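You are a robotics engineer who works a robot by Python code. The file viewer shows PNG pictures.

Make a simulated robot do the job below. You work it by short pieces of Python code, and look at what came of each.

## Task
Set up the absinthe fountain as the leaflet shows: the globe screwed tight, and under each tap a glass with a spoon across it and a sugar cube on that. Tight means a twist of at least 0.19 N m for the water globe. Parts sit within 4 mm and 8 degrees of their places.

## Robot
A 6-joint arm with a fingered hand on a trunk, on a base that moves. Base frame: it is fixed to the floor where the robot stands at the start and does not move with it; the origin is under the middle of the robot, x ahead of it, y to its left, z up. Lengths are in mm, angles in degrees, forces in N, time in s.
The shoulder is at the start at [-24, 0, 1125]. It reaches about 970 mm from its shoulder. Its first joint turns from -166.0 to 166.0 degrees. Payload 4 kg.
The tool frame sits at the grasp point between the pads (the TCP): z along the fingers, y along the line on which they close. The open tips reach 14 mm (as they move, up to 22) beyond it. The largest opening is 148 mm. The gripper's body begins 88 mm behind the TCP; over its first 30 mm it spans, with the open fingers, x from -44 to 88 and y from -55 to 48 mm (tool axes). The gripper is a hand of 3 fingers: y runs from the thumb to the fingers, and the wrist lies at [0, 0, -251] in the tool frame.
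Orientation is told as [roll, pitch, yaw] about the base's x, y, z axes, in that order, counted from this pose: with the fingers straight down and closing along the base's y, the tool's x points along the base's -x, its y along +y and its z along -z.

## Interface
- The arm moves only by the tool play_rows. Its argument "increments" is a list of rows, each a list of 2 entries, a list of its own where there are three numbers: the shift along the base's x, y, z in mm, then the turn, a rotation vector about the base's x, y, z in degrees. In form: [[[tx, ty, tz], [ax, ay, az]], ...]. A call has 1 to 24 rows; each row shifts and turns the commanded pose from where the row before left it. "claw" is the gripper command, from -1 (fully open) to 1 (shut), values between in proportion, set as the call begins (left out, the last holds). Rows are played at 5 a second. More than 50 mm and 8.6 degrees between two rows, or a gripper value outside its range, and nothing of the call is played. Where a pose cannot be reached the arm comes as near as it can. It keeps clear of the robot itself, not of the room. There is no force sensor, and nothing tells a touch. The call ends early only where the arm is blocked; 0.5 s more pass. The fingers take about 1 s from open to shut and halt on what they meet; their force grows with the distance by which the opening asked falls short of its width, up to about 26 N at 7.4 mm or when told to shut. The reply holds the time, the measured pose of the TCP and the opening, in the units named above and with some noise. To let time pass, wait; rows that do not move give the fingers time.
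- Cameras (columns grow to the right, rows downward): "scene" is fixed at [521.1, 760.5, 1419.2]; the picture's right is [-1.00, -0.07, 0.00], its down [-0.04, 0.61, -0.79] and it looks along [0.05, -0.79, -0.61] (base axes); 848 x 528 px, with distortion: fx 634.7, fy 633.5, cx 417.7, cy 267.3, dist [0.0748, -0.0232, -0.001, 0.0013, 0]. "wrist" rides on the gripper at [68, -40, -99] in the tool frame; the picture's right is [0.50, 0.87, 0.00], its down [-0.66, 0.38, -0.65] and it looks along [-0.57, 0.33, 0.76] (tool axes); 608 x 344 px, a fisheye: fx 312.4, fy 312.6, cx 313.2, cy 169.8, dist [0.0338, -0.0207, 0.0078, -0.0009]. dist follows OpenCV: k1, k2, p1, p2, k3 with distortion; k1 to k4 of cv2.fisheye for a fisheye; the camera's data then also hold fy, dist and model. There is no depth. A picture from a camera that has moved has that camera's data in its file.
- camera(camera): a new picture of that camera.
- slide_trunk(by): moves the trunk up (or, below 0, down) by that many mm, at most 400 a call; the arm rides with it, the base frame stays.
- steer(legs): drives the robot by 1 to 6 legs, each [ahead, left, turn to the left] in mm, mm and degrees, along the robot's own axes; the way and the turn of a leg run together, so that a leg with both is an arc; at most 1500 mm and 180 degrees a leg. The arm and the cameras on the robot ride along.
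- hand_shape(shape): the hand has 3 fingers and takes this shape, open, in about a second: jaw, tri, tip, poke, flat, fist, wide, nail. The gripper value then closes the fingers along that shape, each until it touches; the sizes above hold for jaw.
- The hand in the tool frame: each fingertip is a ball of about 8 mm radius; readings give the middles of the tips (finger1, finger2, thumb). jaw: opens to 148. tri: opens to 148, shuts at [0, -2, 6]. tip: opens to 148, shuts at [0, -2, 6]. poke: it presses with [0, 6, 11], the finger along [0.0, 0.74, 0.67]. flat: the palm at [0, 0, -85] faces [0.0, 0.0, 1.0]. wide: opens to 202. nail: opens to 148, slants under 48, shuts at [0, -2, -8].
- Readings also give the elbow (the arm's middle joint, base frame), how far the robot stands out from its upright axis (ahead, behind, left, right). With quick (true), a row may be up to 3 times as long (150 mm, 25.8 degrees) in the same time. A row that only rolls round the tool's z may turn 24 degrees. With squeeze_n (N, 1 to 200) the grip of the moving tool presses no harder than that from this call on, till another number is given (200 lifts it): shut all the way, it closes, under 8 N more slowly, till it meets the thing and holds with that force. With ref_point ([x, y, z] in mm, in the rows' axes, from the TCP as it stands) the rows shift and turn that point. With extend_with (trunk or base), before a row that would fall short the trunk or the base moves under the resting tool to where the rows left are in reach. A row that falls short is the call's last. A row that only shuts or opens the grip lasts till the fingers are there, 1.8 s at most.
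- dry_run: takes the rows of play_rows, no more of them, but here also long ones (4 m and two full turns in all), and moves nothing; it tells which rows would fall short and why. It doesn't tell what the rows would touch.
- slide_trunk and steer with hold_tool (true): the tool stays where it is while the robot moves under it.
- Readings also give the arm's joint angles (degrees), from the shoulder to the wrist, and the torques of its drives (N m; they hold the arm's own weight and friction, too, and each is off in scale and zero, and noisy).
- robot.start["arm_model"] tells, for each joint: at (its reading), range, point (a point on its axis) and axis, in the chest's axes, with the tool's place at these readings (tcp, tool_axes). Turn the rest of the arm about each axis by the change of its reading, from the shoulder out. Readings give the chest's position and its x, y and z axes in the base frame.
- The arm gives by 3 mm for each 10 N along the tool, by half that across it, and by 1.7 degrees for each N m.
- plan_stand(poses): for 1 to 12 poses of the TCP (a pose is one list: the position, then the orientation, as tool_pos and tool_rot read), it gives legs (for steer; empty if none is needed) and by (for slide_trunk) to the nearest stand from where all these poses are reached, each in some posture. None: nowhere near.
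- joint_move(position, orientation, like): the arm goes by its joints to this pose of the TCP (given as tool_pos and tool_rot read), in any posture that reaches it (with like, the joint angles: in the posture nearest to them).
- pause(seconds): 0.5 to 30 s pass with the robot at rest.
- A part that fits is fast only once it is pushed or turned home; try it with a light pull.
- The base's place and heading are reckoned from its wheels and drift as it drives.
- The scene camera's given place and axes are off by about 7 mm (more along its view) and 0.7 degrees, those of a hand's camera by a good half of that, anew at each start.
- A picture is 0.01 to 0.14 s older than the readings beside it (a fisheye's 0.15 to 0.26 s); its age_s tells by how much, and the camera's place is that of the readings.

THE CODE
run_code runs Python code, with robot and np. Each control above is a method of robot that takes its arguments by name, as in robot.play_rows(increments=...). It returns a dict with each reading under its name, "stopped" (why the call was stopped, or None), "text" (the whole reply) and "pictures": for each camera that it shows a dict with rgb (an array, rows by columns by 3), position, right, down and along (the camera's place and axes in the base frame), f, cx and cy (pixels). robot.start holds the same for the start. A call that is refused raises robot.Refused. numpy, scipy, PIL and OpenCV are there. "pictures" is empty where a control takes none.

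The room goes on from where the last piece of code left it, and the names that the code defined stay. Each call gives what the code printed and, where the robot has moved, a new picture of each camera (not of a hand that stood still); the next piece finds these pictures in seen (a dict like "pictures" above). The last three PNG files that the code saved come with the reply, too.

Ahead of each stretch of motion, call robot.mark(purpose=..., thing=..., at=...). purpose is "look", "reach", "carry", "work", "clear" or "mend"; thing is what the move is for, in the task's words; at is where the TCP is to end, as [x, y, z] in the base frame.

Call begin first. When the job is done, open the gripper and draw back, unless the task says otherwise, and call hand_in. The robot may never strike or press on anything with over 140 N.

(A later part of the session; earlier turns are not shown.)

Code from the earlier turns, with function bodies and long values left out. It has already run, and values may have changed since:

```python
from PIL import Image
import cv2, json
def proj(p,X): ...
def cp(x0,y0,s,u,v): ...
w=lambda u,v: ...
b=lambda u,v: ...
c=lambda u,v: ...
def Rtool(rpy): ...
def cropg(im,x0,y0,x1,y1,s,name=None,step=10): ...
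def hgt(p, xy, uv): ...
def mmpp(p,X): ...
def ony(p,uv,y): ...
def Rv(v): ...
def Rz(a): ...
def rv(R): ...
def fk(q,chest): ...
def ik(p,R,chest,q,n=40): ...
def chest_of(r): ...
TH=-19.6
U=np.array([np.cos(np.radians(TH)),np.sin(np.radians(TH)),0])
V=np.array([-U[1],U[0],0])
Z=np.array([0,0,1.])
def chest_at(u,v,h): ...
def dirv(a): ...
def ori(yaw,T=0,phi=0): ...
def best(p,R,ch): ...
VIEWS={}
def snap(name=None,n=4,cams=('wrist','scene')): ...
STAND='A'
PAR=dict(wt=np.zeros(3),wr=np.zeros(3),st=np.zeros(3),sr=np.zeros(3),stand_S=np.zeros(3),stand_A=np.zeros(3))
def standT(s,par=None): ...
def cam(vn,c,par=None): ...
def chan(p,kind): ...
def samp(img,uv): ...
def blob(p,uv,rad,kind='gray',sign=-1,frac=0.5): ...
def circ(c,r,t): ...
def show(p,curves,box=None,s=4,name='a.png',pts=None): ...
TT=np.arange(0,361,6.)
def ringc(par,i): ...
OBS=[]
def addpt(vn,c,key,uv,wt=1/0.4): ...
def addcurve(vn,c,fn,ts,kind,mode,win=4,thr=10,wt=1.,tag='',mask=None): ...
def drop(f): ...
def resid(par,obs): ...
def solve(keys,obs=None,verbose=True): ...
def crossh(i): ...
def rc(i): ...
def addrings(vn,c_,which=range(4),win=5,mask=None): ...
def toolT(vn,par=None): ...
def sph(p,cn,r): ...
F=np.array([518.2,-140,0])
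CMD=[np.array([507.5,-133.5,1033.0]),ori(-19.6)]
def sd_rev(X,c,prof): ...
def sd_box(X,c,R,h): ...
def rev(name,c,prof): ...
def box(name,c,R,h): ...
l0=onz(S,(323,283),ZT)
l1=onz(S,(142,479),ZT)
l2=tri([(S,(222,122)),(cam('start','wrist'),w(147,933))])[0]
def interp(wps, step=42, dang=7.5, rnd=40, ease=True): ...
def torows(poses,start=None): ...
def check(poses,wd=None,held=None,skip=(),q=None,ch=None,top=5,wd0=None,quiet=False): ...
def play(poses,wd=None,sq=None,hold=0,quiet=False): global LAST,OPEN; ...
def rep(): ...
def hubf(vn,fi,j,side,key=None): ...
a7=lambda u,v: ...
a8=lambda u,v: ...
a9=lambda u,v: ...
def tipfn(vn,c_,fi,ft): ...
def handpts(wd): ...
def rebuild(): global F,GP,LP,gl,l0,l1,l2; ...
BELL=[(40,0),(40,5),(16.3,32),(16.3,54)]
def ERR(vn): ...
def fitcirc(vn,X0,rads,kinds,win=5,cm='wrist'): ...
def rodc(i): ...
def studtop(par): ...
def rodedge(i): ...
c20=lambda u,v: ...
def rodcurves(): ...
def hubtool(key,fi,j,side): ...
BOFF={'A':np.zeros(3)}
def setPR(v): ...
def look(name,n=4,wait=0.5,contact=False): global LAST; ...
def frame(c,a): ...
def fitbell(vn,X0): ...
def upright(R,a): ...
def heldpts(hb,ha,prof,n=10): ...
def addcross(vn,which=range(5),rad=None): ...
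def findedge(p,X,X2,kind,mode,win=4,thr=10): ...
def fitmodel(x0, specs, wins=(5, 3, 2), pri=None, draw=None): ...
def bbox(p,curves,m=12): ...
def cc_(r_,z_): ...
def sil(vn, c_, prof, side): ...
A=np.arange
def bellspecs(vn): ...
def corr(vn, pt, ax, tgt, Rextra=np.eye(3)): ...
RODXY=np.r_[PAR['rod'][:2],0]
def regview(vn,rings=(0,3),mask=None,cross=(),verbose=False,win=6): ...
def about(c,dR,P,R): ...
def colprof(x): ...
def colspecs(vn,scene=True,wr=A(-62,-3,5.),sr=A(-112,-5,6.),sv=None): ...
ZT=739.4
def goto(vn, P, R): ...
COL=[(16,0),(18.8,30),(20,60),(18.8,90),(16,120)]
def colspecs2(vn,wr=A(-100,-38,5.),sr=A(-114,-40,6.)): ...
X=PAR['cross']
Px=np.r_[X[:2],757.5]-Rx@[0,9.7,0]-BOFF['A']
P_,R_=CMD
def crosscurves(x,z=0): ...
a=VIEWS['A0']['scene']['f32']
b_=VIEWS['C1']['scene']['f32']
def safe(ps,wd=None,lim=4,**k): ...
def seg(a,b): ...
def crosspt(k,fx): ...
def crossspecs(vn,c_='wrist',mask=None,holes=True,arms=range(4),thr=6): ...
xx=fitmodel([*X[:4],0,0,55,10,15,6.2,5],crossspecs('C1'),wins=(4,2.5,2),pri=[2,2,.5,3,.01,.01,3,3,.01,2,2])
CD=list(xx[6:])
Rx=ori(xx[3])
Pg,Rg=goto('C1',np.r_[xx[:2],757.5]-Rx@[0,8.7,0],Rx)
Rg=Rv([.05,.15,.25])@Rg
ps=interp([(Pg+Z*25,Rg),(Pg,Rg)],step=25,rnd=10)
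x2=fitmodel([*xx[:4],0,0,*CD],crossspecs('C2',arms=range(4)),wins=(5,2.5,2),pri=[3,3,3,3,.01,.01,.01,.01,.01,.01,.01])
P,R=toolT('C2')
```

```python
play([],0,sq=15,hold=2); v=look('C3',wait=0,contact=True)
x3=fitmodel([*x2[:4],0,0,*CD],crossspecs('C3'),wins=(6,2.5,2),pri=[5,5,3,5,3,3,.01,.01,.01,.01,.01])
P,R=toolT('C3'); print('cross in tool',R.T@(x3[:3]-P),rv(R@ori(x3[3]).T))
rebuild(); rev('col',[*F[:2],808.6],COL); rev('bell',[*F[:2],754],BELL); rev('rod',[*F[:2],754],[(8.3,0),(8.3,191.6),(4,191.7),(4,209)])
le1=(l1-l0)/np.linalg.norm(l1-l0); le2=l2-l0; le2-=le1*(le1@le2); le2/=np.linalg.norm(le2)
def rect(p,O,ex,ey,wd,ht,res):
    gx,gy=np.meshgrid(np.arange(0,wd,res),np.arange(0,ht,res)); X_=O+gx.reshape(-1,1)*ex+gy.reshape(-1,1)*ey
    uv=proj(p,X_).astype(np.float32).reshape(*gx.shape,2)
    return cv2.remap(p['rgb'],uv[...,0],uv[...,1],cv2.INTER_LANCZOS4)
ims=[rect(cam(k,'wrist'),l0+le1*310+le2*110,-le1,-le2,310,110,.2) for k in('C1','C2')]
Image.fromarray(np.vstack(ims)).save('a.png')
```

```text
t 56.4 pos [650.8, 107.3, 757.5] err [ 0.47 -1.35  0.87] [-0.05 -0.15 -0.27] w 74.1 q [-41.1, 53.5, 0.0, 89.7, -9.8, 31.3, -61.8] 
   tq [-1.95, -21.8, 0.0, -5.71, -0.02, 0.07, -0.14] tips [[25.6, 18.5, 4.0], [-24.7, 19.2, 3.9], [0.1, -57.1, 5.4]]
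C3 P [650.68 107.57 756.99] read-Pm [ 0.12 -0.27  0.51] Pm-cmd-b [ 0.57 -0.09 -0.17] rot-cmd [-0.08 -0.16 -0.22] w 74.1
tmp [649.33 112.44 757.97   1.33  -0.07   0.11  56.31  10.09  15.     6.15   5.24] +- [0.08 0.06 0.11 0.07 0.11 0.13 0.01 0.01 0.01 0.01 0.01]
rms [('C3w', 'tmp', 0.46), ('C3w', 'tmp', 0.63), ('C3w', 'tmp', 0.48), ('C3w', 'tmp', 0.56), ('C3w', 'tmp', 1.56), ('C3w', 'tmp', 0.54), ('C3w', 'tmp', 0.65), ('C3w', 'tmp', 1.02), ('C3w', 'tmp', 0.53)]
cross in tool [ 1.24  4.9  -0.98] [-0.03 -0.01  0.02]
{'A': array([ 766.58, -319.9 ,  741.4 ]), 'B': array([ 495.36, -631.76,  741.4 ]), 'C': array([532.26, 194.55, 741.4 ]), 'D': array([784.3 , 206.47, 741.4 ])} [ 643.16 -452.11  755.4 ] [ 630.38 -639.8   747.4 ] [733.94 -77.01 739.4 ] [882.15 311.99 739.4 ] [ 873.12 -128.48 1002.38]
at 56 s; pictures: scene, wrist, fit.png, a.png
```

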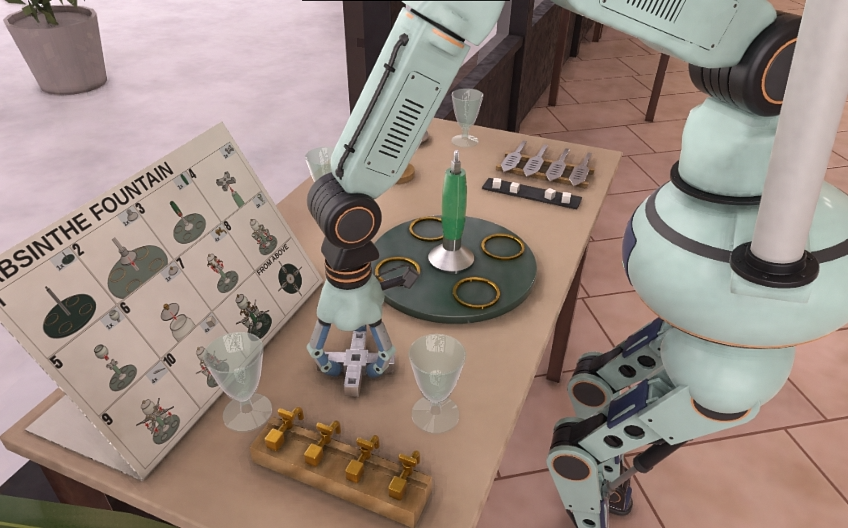

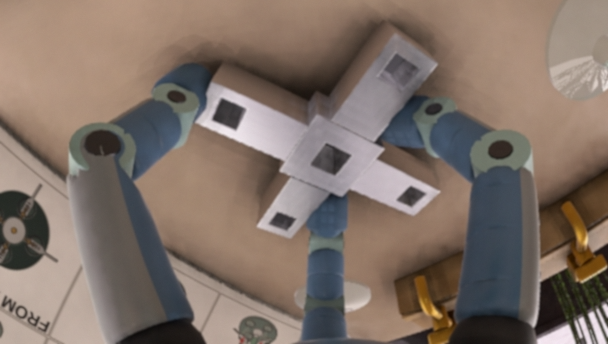

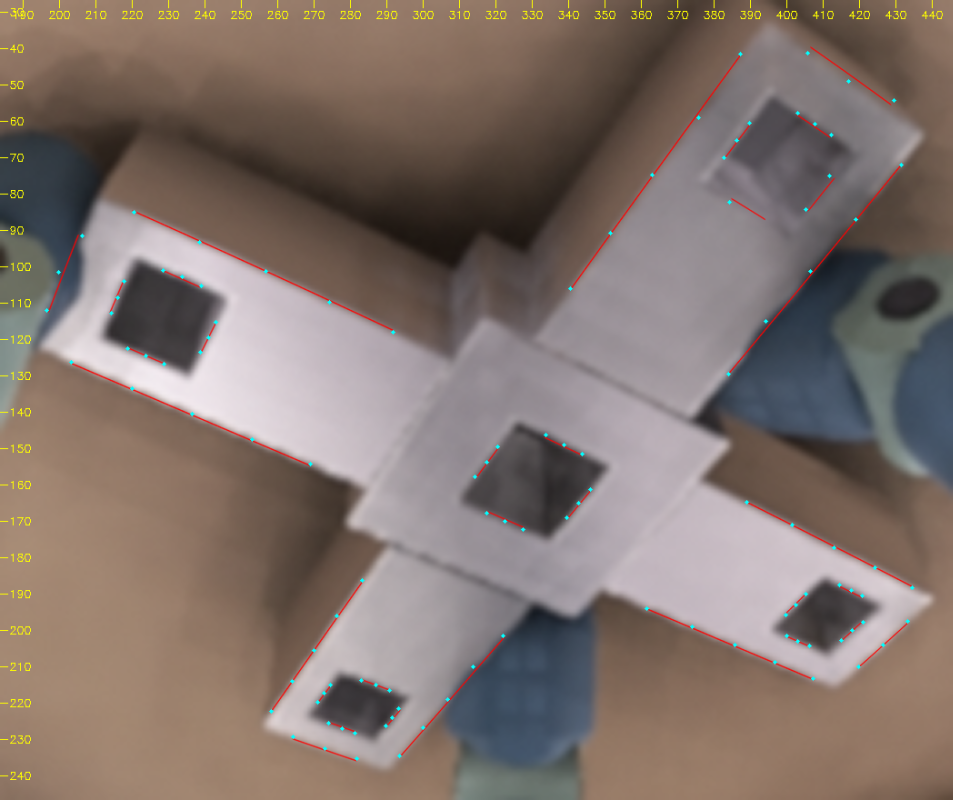

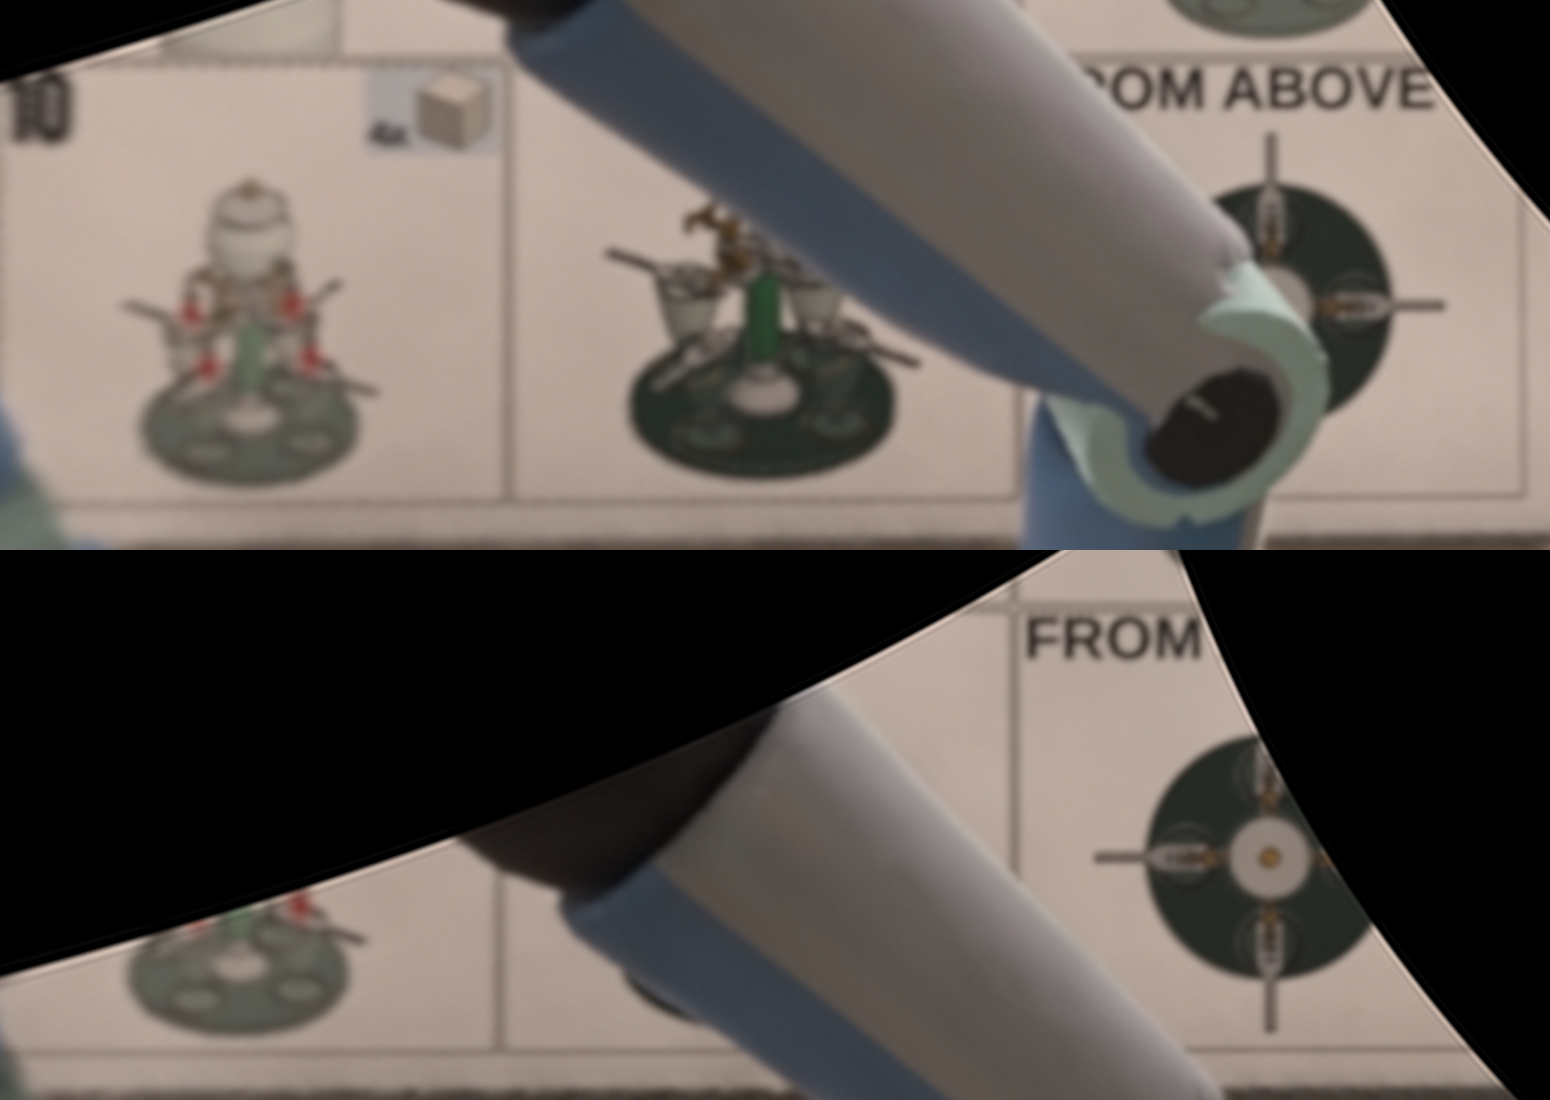

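```python
def poseof(x): return Rv([x[4],x[5],0])@Rz(x[3])
def placecmd(vn,c,Ro,c2,Ro2):
    # commanded pose that takes a held thing from (c,Ro) as seen in view vn to (c2,Ro2)
    P,R=toolT(vn); dR=Ro2@Ro.T; P2=c2+dR@(P-c); Rs,ts=standT(STAND); c0,cR=VIEWS[vn]['cmd']
    return c0+Rs.T@(P2-P), Rs.T@dR@Rs@cR
YB=PAR['base'][2]
P,R=toolT('C3'); hc=R.T@(x3[:3]-P); hR=R.T@poseof(x3)
heldc=np.array([[*(hc+hR@(Rz(90*k)@[a,0,-9])),12] for k in range(4) for a in(15,30,46)])
P1,R1=placecmd('C3',x3[:3],poseof(x3),RODXY+Z*988.5,Rz(YB))
ps=interp([(CMD[0]+Z*70,CMD[1]),([610,20,975],Rz(10)@CMD[1]),(P1+[25,45,15],R1),(P1,R1)],rnd=80)
safe(ps,74,held=heldc,wd0=74,skip=('table',))
robot.mark(purpose='carry',thing='cross',at=(P1-Z*41).tolist())
play(ps); v=look('C4',6)
P,R=toolT('C4'); x4=np.r_[P+R@hc,YB,0,0,CD]
show(cam('C4','wrist'),rodcurves()+[circ(ringc(PAR,i),PAR['base'][5],TT) for i in range(4)]+crosscurves(x4),[100,0,520,260],4,'a.png')
show(cam('C4','scene'),rodcurves()+crosscurves(x4),[395,80,525,190],10,'b.png')
```

```text
n 12 ikerr 0.0 qend [ -14.    7.    0.  125.   -3.   40. -119.] maxdq [5. 5. 0. 4. 1. 3. 9.] min|J6| 31.0
  clear [('rod', (6.8, 11, 77)), ('glassC', (36.4, 1, 3)), ('col', (38.5, 11, 68)), ('glassD', (57.1, 1, 15)), ('base', (81.7, 0, 35))]
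t 59.3 pos [520.3, -142.2, 988.1] err [-0.13  0.11  0.94] [-0.09 -0.09 -0.09] w 74.9 q [-14.1, 7.2, 0.0, 125.3, -2.8, 40.1, -118.5] 
   tq [-0.64, -12.4, -0.52, -7.13, -0.02, 0.16, -0.12] tips [[26.9, 17.0, 4.5], [-26.8, 17.7, 3.6], [-0.4, -59.0, 5.1]]
C4 P [ 520.25 -142.82  987.74] read-Pm [0.33 0.62 0.44] Pm-cmd-b [0.07 0.68 0.07] rot-cmd [-0.21 -0.08 -0.08] w 74.9
at 60 s; pictures: scene, wrist, a.png, b.png
```

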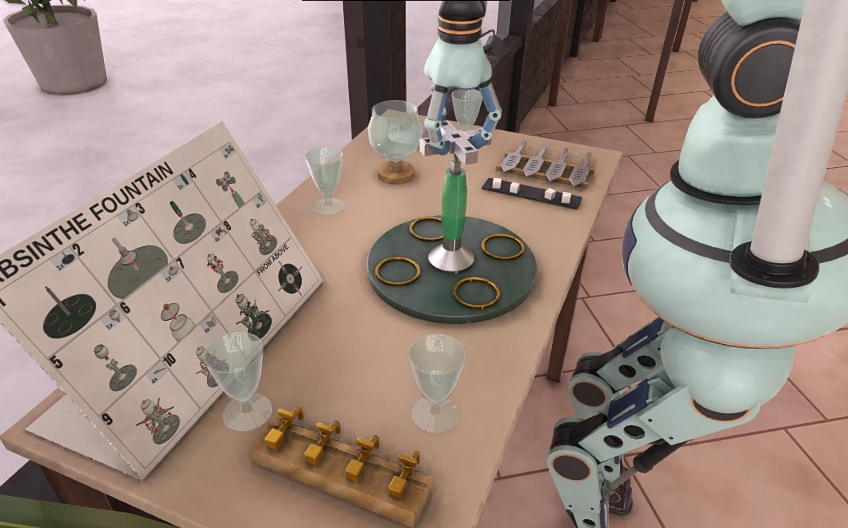

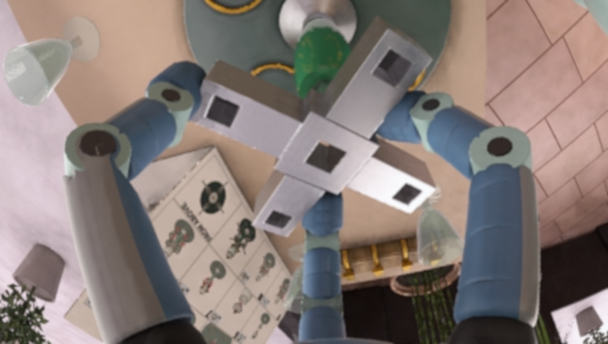

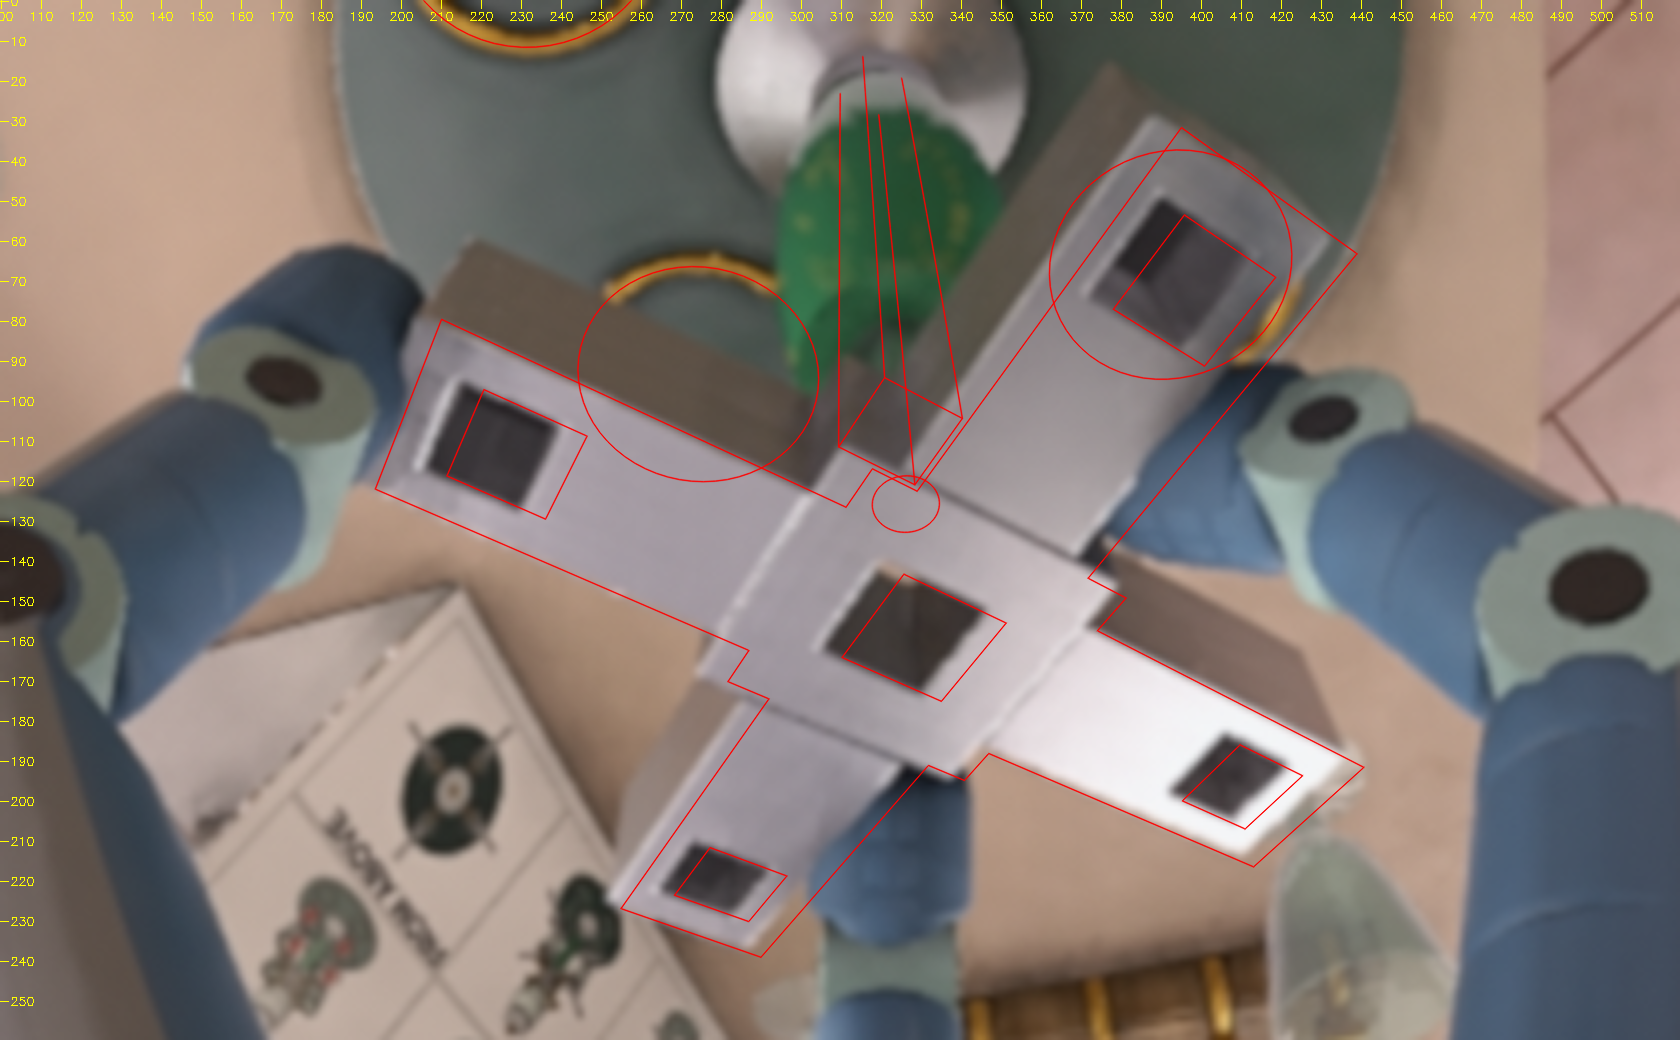

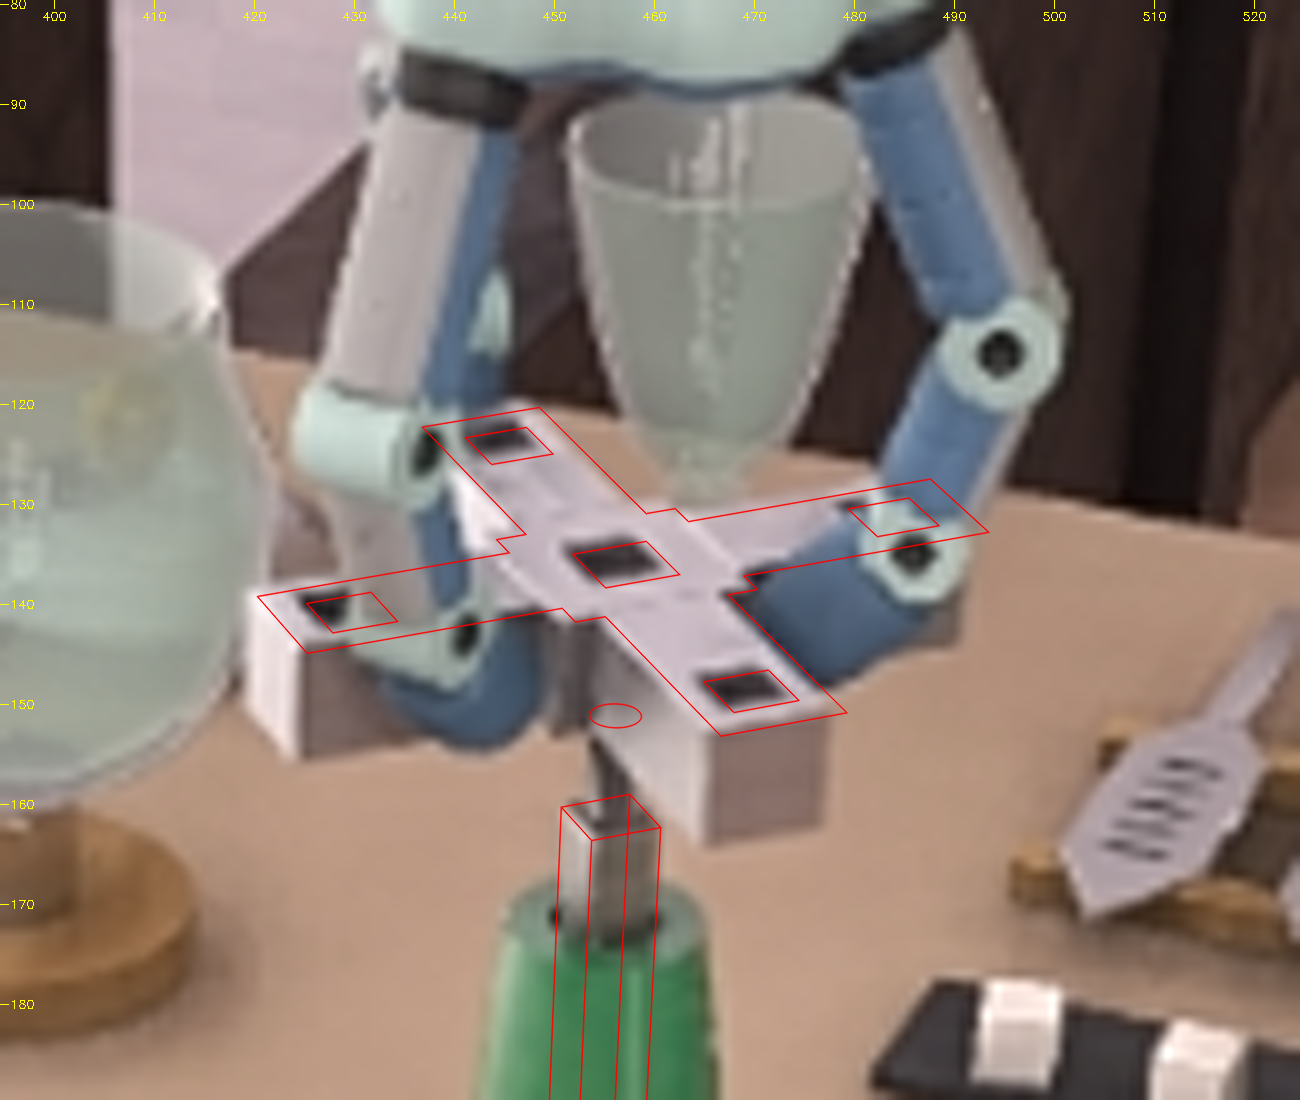

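```python
def regview2(vn,rings,rmask=None,bell=None,colw=None,rim=None):
    drop(lambda o:o[0]==vn and o[1]=='wrist')
    pts=[addrings(vn,'wrist',rings,5,rmask)]
    if bell is not None: pts.append(addcurve(vn,'wrist',lambda par,t:circ([*par['rod'][:2],808.55-48.3],39.9,t),bell,'gray',-1,3,6,1.,'bellrim'))
    if rim is not None: pts.append(addcurve(vn,'wrist',lambda par,t:circ([*par['base'][:2],753.1],147.4,t),A(0,360,4),'gold',0,3,6,.7,'rim',rim))
    solve(['e_'+vn],[o for o in OBS if o[0]==vn and o[1]=='wrist']); return np.vstack(pts)
pp=regview2('C4',[0,2,3],lambda uv:(uv[:,1]<14)|((uv[:,1]<72)&(uv[:,0]>252)&(uv[:,0]<292)),rim=lambda uv:(uv[:,1]<55)&((uv[:,0]<200)|(uv[:,0]>440)))
def crossS(vn): 
    S=[]
    for k in (1,3):
        for j in range(4): S.append((vn,'scene',seg(crosspt(k,lambda d,j=j:Rz(90*j)@[5,-5,0]+[45,0,0]),crosspt(k,lambda d,j=j:Rz(90*j)@[5,5,0]+[45,0,0])),np.linspace(.3,.7,3),'gray',0,10,None))
    for j in range(4): S.append((vn,'scene',seg(crosspt(j,lambda d:[5.9,-5.9,0]),crosspt(j,lambda d:[5.9,5.9,0])),np.linspace(.3,.7,3),'gray',0,10,None))
    return S
x4=fitmodel([*(x4[:3]+[1.8,-1.5,.5]),YB,0,0,*CD],crossspecs('C4')+crossS('C4'),wins=(4,2.5,2),pri=[5,5,3,5,3,3,.01,.01,.01,.01,.01],draw=rodcurves())
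print('bottom',x4[:3]-poseof(x4)@Z*18,PAR['rod'][:2])
```

```text
e_C4 [ 0.59  0.08  0.18  0.   -0.05  0.01] +- [0.33 0.32 0.41 0.05 0.05 0.06]
rms []
tmp [ 518.79 -141.03  988.61   25.1    -0.22   -0.26   56.31   10.1    15.      6.15    5.24] +- [0.04 0.06 0.08 0.06 0.09 0.12 0.01 0.01 0.01 0.01 0.01]
rms [('C4w', 'tmp', 0.53), ('C4w', 'tmp', 0.57), ('C4w', 'tmp', 0.47), ('C4w', 'tmp', 0.53), ('C4w', 'tmp', 0.92), ('C4w', 'tmp', 1.03), ('C4w', 'tmp', 1.09), ('C4w', 'tmp', 1.02), ('C4w', 'tmp', 0.48), ('C4w', 'tmp', 1.0)]
bottom [ 518.87 -141.1   970.61] [ 517.59 -139.47]
at 60 s; pictures: fit.png
```

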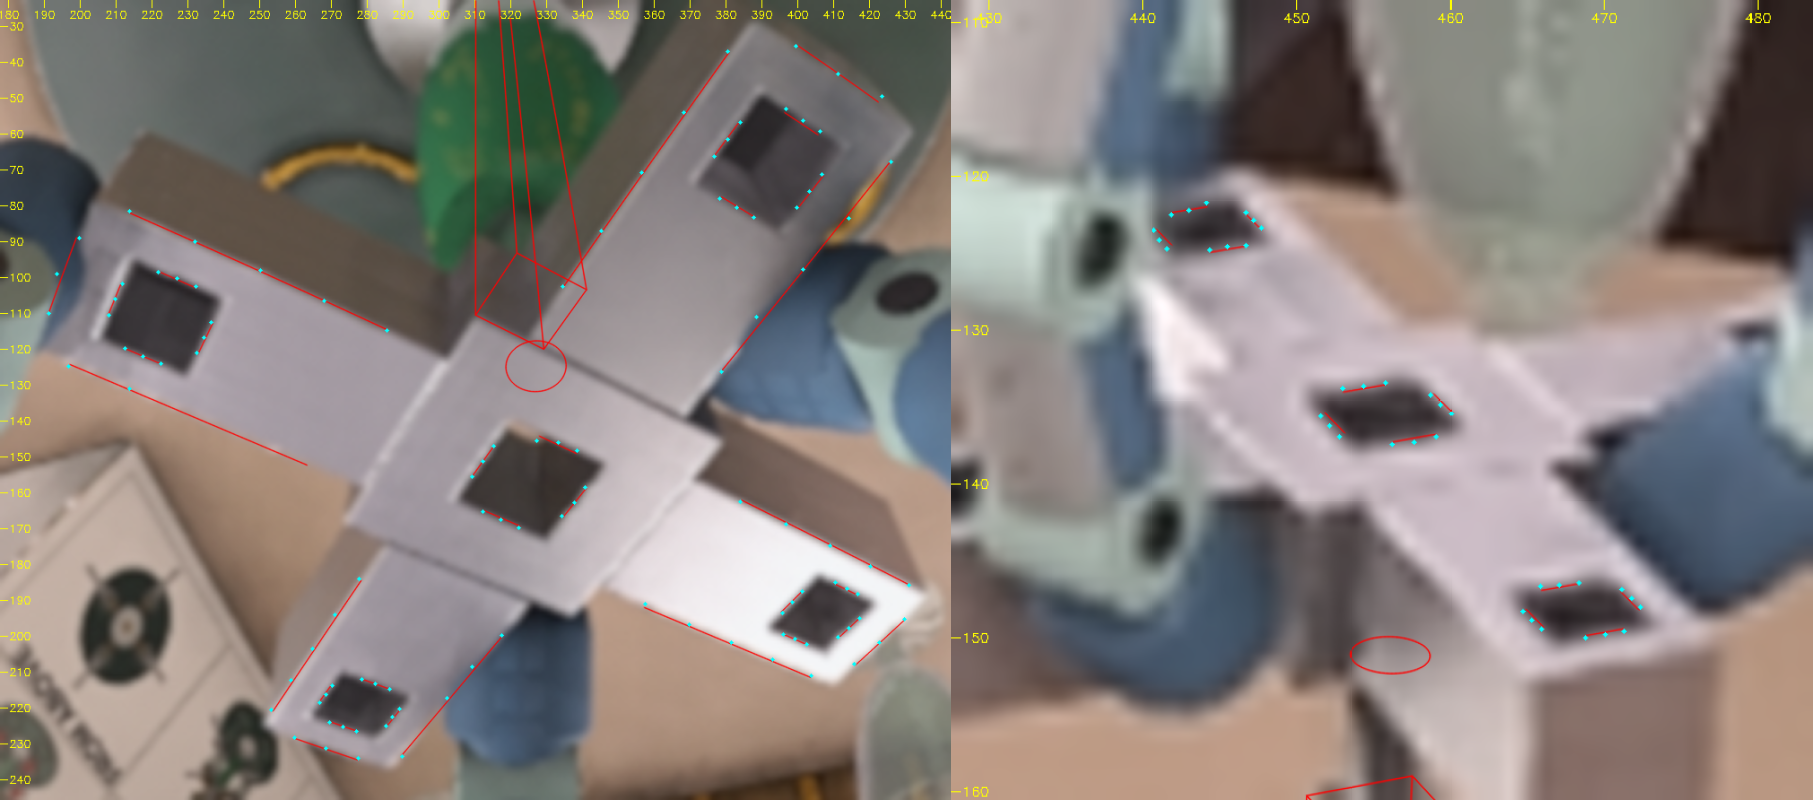

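```python
P2,R2=placecmd('C4',x4[:3],poseof(x4),RODXY+Z*965.5,Rz(YB))
play([(P2+Z*19,R2),(P2+Z*13,R2),(P2+Z*5,R2),(P2,R2)]); v=look('C5',6)
pp=regview2('C5',[0,2,3],lambda uv:(uv[:,1]<20)|((uv[:,1]<76)&(uv[:,0]>252)&(uv[:,0]<288)),rim=lambda uv:(uv[:,1]<55)&((uv[:,0]<200)|(uv[:,0]>440)))
x5=fitmodel([*(RODXY+Z*965.5),YB,0,0,*CD],crossspecs('C5')+crossS('C5'),wins=(4,2.5,2),pri=[5,5,3,5,3,3,.01,.01,.01,.01,.01],draw=rodcurves())
print('bottom',x5[:3]-poseof(x5)@Z*18,PAR['rod'][:2])
a=show(cam('C5','wrist'),rodcurves()[1:2]+crosscurves(x5),[295,125,360,190],13,None); b_=cropg(cam('C5','wrist')['rgb'],295,125,360,190,13); Image.fromarray(np.hstack([a,b_])).save('a.png')
```

```text
t 61.0 pos [520.8, -141.6, 963.7] err [ 1.58 -0.85 -0.33] [-0.03  0.23  0.04] w 74.9 q [-14.0, 10.2, 0.0, 126.1, -2.6, 36.9, -118.8] 
   tq [-0.46, -13.01, -0.04, -6.16, -0.02, 0.05, -0.02] tips [[26.9, 17.0, 4.5], [-26.8, 17.7, 3.6], [-0.4, -59.0, 5.1]]
C5 P [ 519.88 -141.72  963.88] read-Pm [0.44 0.22 0.12] Pm-cmd-b [ 1.27  0.02 -0.98] rot-cmd [0.04 0.22 0.1 ] w 74.9
e_C5 [ 0.44 -0.06  0.21 -0.01 -0.03  0.01] +- [0.32 0.3  0.4  0.06 0.05 0.06]
rms []
tmp [ 518.01 -140.25  964.82   25.16    0.24   -0.05   56.31   10.1    15.      6.15    5.24] +- [0.04 0.06 0.08 0.06 0.09 0.12 0.01 0.01 0.01 0.01 0.01]
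rms [('C5w', 'tmp', 0.57), ('C5w', 'tmp', 0.5), ('C5w', 'tmp', 0.46), ('C5w', 'tmp', 0.47), ('C5w', 'tmp', 0.46), ('C5w', 'tmp', 0.52), ('C5w', 'tmp', 0.64), ('C5w', 'tmp', 0.92), ('C5w', 'tmp', 0.62), ('C5w', 'tmp', 0.66), ('C5w', 'tmp', 0.9), ('C5w', 'tmp', 0.48), ('C5w', 'tmp', 1.09), ('C5w', 'tmp', 0.57), ('C5s', 'tmp', 0.59)]
bottom [ 518.03 -140.17  946.82] [ 517.59 -139.47]
at 62 s; pictures: scene, wrist, fit.png, a.png
```

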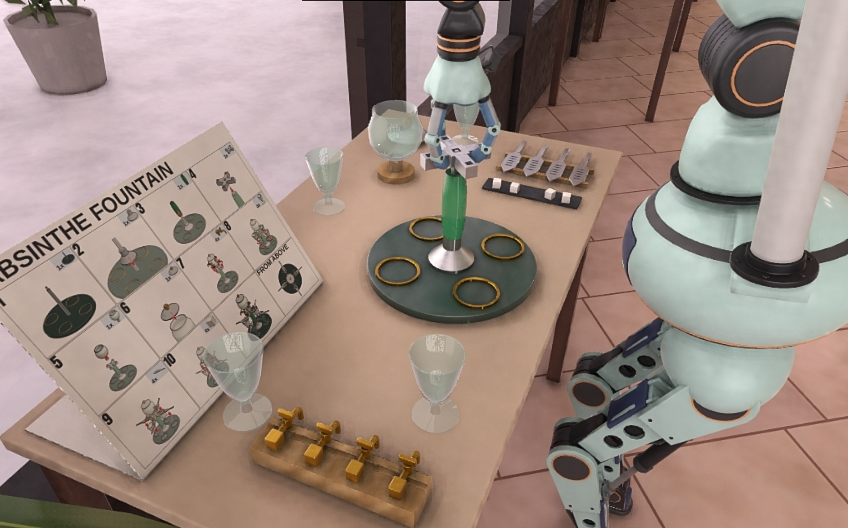

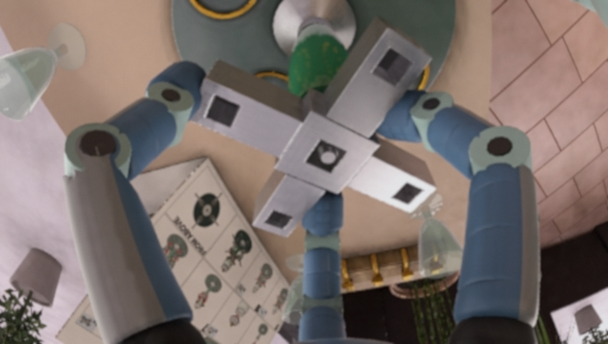

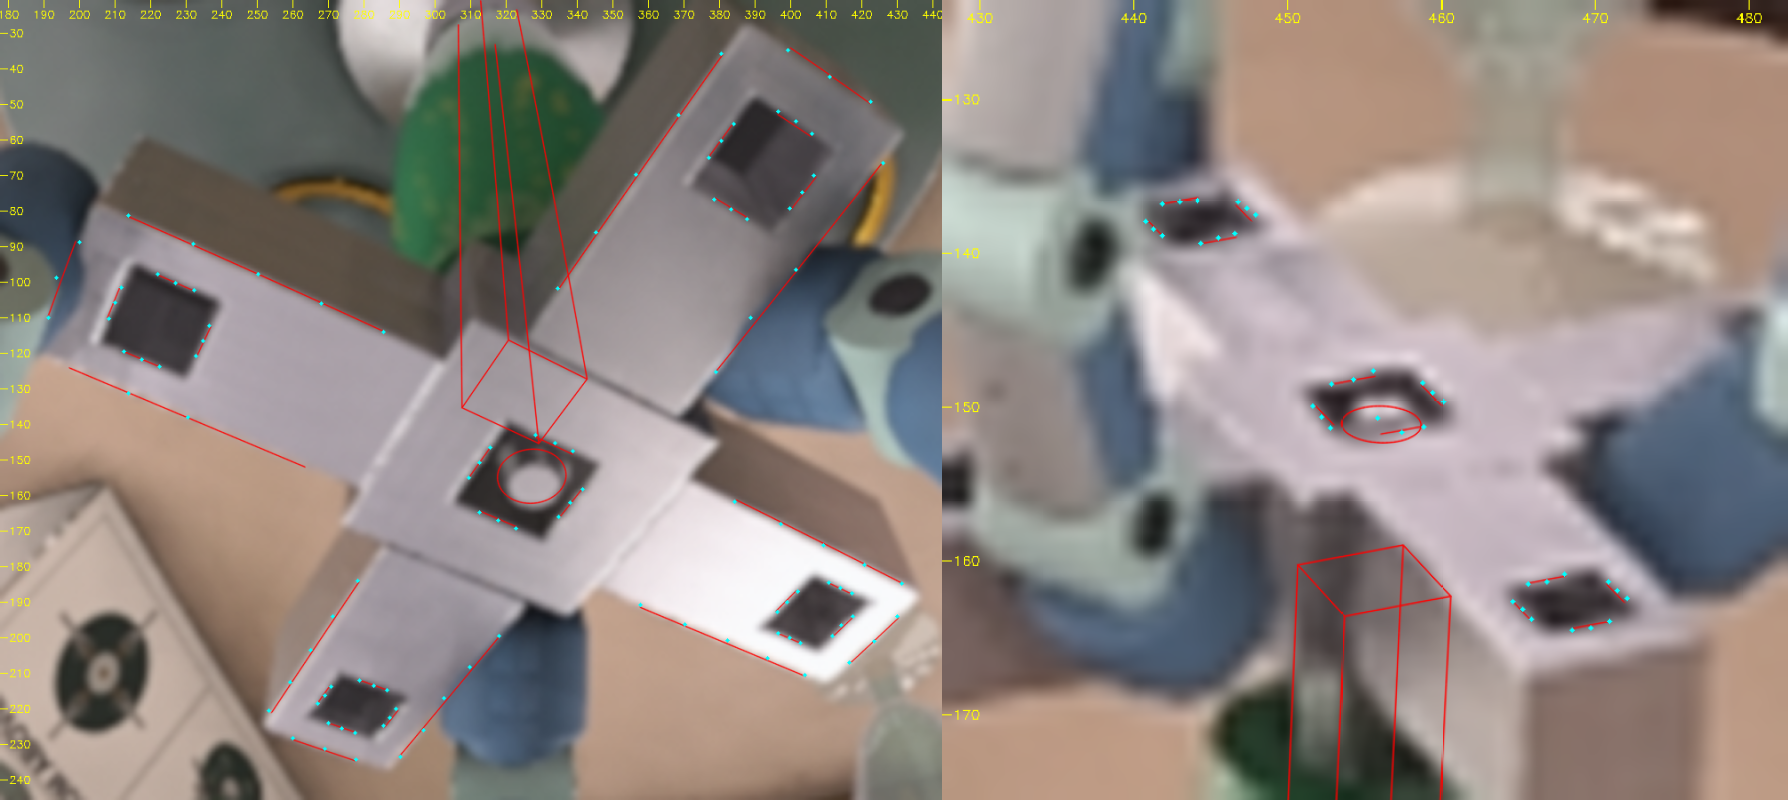

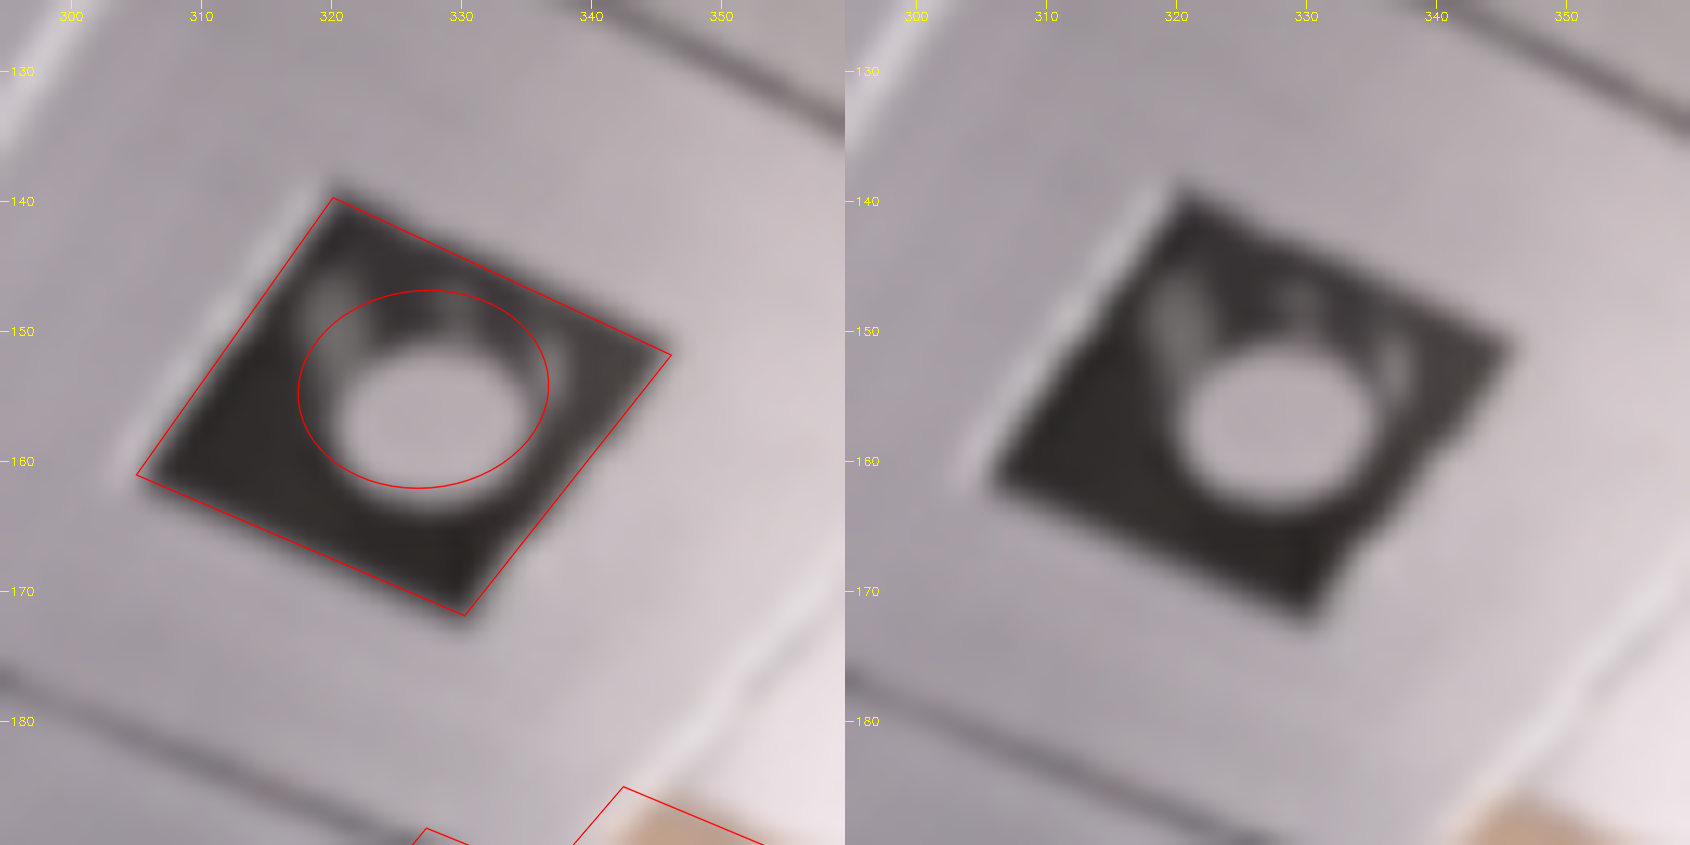

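```python
P2,R2=placecmd('C5',x5[:3],poseof(x5),np.array([517.5,-139.45,964.8]),Rz(YB))
play([(P2,R2),(P2-Z*1.5,R2),(P2-Z*3,R2),(P2-Z*6,R2)]); v=look('C6',6,contact=True)
pp=regview2('C6',[0,2,3],lambda uv:(uv[:,1]<20)|((uv[:,1]<78)&(uv[:,0]>256)&(uv[:,0]<286)),rim=lambda uv:(uv[:,1]<55)&((uv[:,0]<200)|(uv[:,0]>440)))
x6=fitmodel([*(RODXY+Z*959.5),YB,0,0,*CD],crossspecs('C6')+crossS('C6')[:8],wins=(6,2.5,2),pri=[5,5,3,5,3,3,.01,.01,.01,.01,.01],draw=rodcurves())
```

```text
t 62.6 pos [519.9, -140.3, 958.6] err [ 1.2  -0.33  0.59] [0.25 0.08 0.05] w 74.9 q [-14.2, 10.8, 0.0, 126.5, -2.6, 35.8, -118.0] 
   tq [-0.6, -13.77, -0.42, -6.25, 0.01, 0.1, -0.12] tips [[26.9, 17.0, 4.5], [-24.6, 16.8, 4.1], [-0.4, -59.0, 5.1]]
C6 P [ 519.45 -141.2   958.75] read-Pm [0.45 0.9  0.05] Pm-cmd-b [ 0.98 -0.24  0.19] rot-cmd [ 0.26  0.1  -0.01] w 74.9
e_C6 [ 0.25  0.28  0.12  0.02 -0.02  0.01] +- [0.31 0.3  0.39 0.06 0.05 0.06]
rms []
tmp [ 517.44 -139.26  959.37   24.75    0.29   -0.19   56.31   10.09   15.      6.15    5.24] +- [0.05 0.06 0.09 0.06 0.09 0.13 0.01 0.01 0.01 0.01 0.01]
rms [('C6w', 'tmp', 0.5), ('C6w', 'tmp', 0.49), ('C6w', 'tmp', 0.48), ('C6w', 'tmp', 0.46), ('C6w', 'tmp', 0.5), ('C6w', 'tmp', 0.47), ('C6w', 'tmp', 0.8), ('C6w', 'tmp', 0.89), ('C6w', 'tmp', 1.06), ('C6w', 'tmp', 0.73), ('C6w', 'tmp', 0.88), ('C6w', 'tmp', 0.47), ('C6w', 'tmp', 1.12)]
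at 63 s; pictures: scene, wrist, fit.png
```

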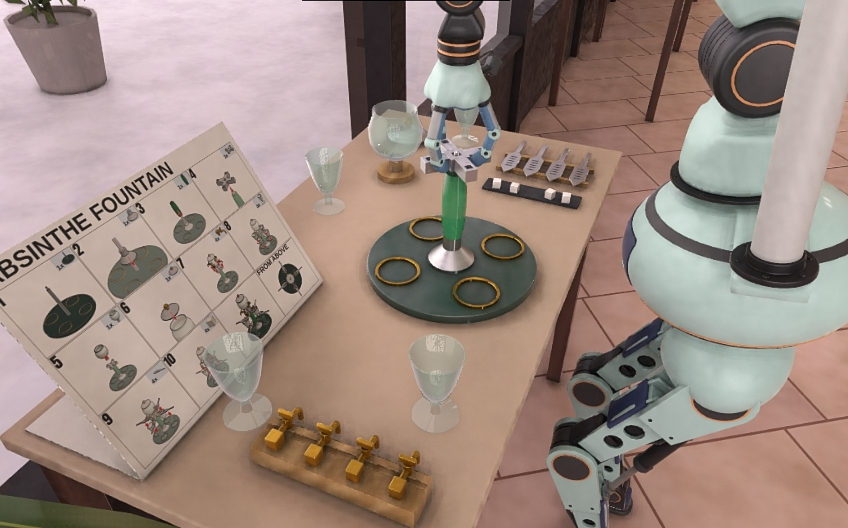

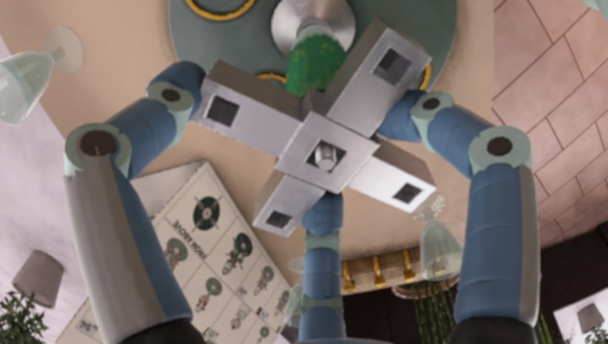

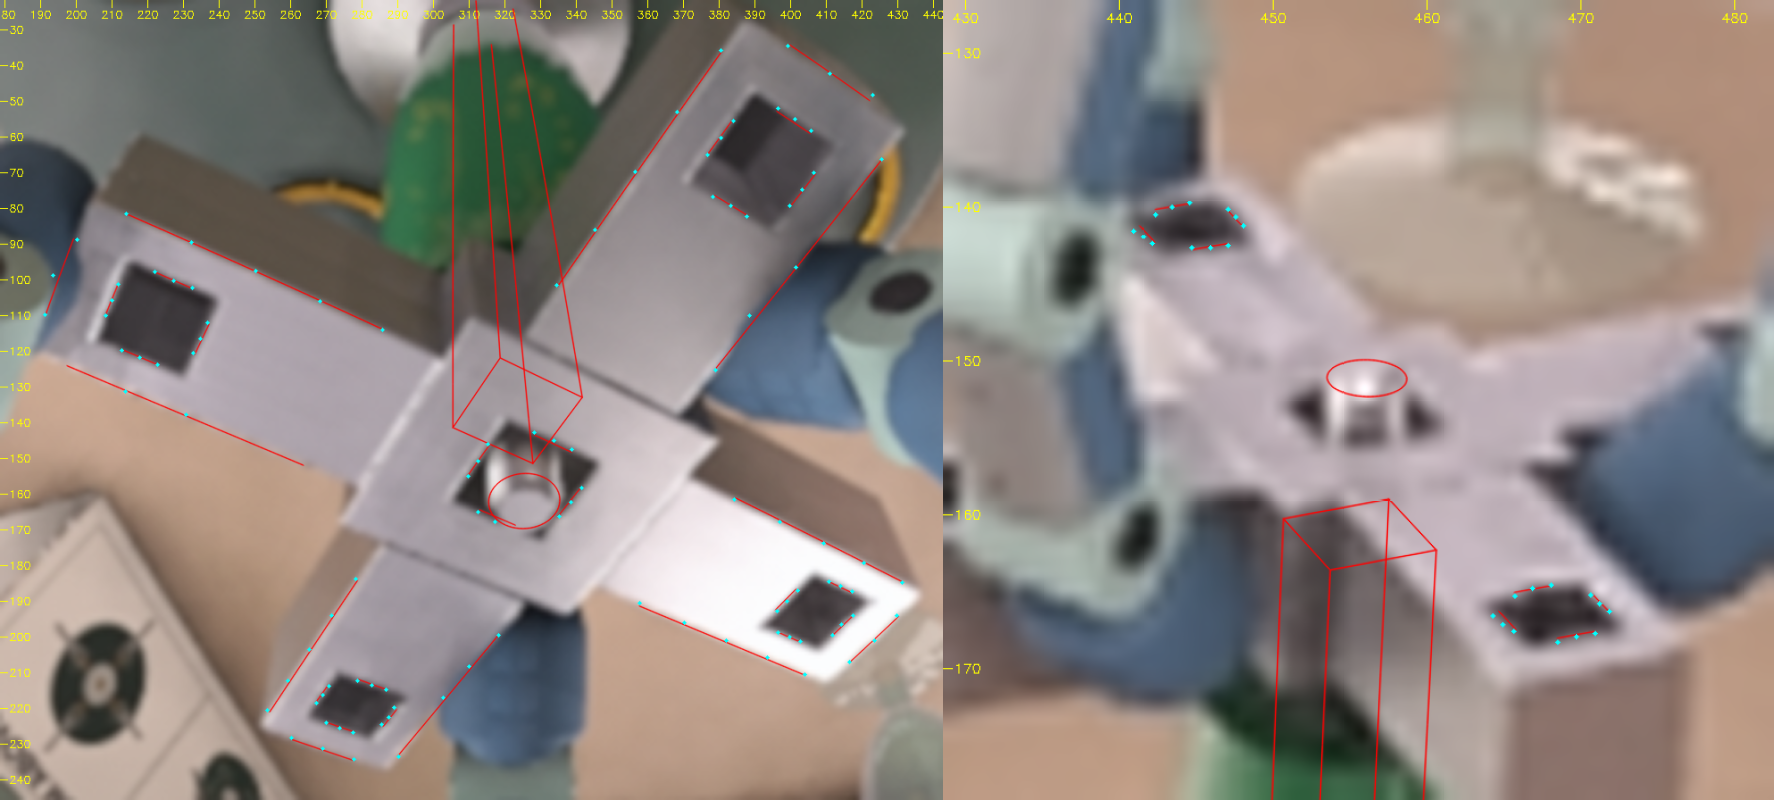

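```python
P2,R2=CMD
robot.mark(purpose='work',thing='cross',at=(P2-Z*13).tolist())
play([(P2-Z*d,R2) for d in (4,9,13,15.5)]); v=look('C7',6,contact=True)
pp=regview2('C7',[0,2,3],lambda uv:(uv[:,1]<24),rim=lambda uv:(uv[:,1]<55)&((uv[:,0]<200)|(uv[:,0]>440)))
x7=fitmodel([*(RODXY+Z*947),YB,0,0,*CD],crossspecs('C7')+crossS('C7')[:8],wins=(6,2.5,2),pri=[5,5,3,5,3,3,.01,.01,.01,.01,.01],draw=rodcurves())
```

```text
t 64.4 pos [518.4, -140.2, 947.2] err [-0.3  -0.23  4.69] [ 0.06  0.   -0.05] w 74.9 q [-14.2, 12.4, 0.0, 127.0, -3.1, 33.7, -117.6] 
   tq [-0.07, -11.29, -0.23, -4.49, -0.11, -0.1, -0.15] tips [[26.9, 17.0, 4.5], [-24.6, 16.8, 4.1], [-0.4, -59.0, 5.1]]
C7 P [ 519.01 -140.51  946.94] read-Pm [-0.61  0.31  0.26] Pm-cmd-b [0.54 0.44 3.89] rot-cmd [ 0.01 -0.04 -0.04] w 74.9
e_C7 [ 0.6  -0.28  0.08 -0.02 -0.04  0.01] +- [0.32 0.3  0.4  0.06 0.06 0.06]
rms []
tmp [ 517.44 -139.25  948.31   24.82    0.33    0.02   56.31   10.1    15.      6.14    5.24] +- [0.05 0.06 0.09 0.06 0.09 0.12 0.01 0.01 0.01 0.01 0.01]
rms [('C7w', 'tmp', 0.53), ('C7w', 'tmp', 0.54), ('C7w', 'tmp', 0.46), ('C7w', 'tmp', 0.48), ('C7w', 'tmp', 0.51), ('C7w', 'tmp', 1.5), ('C7w', 'tmp', 0.51), ('C7w', 'tmp', 1.01), ('C7w', 'tmp', 1.44), ('C7w', 'tmp', 1.16), ('C7w', 'tmp', 0.47), ('C7w', 'tmp', 0.74), ('C7w', 'tmp', 1.13), ('C7w', 'tmp', 0.53), ('C7s', 'tmp', 0.5), ('C7s', 'tmp', 0.49)]
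at 65 s; pictures: scene, wrist, fit.png
```

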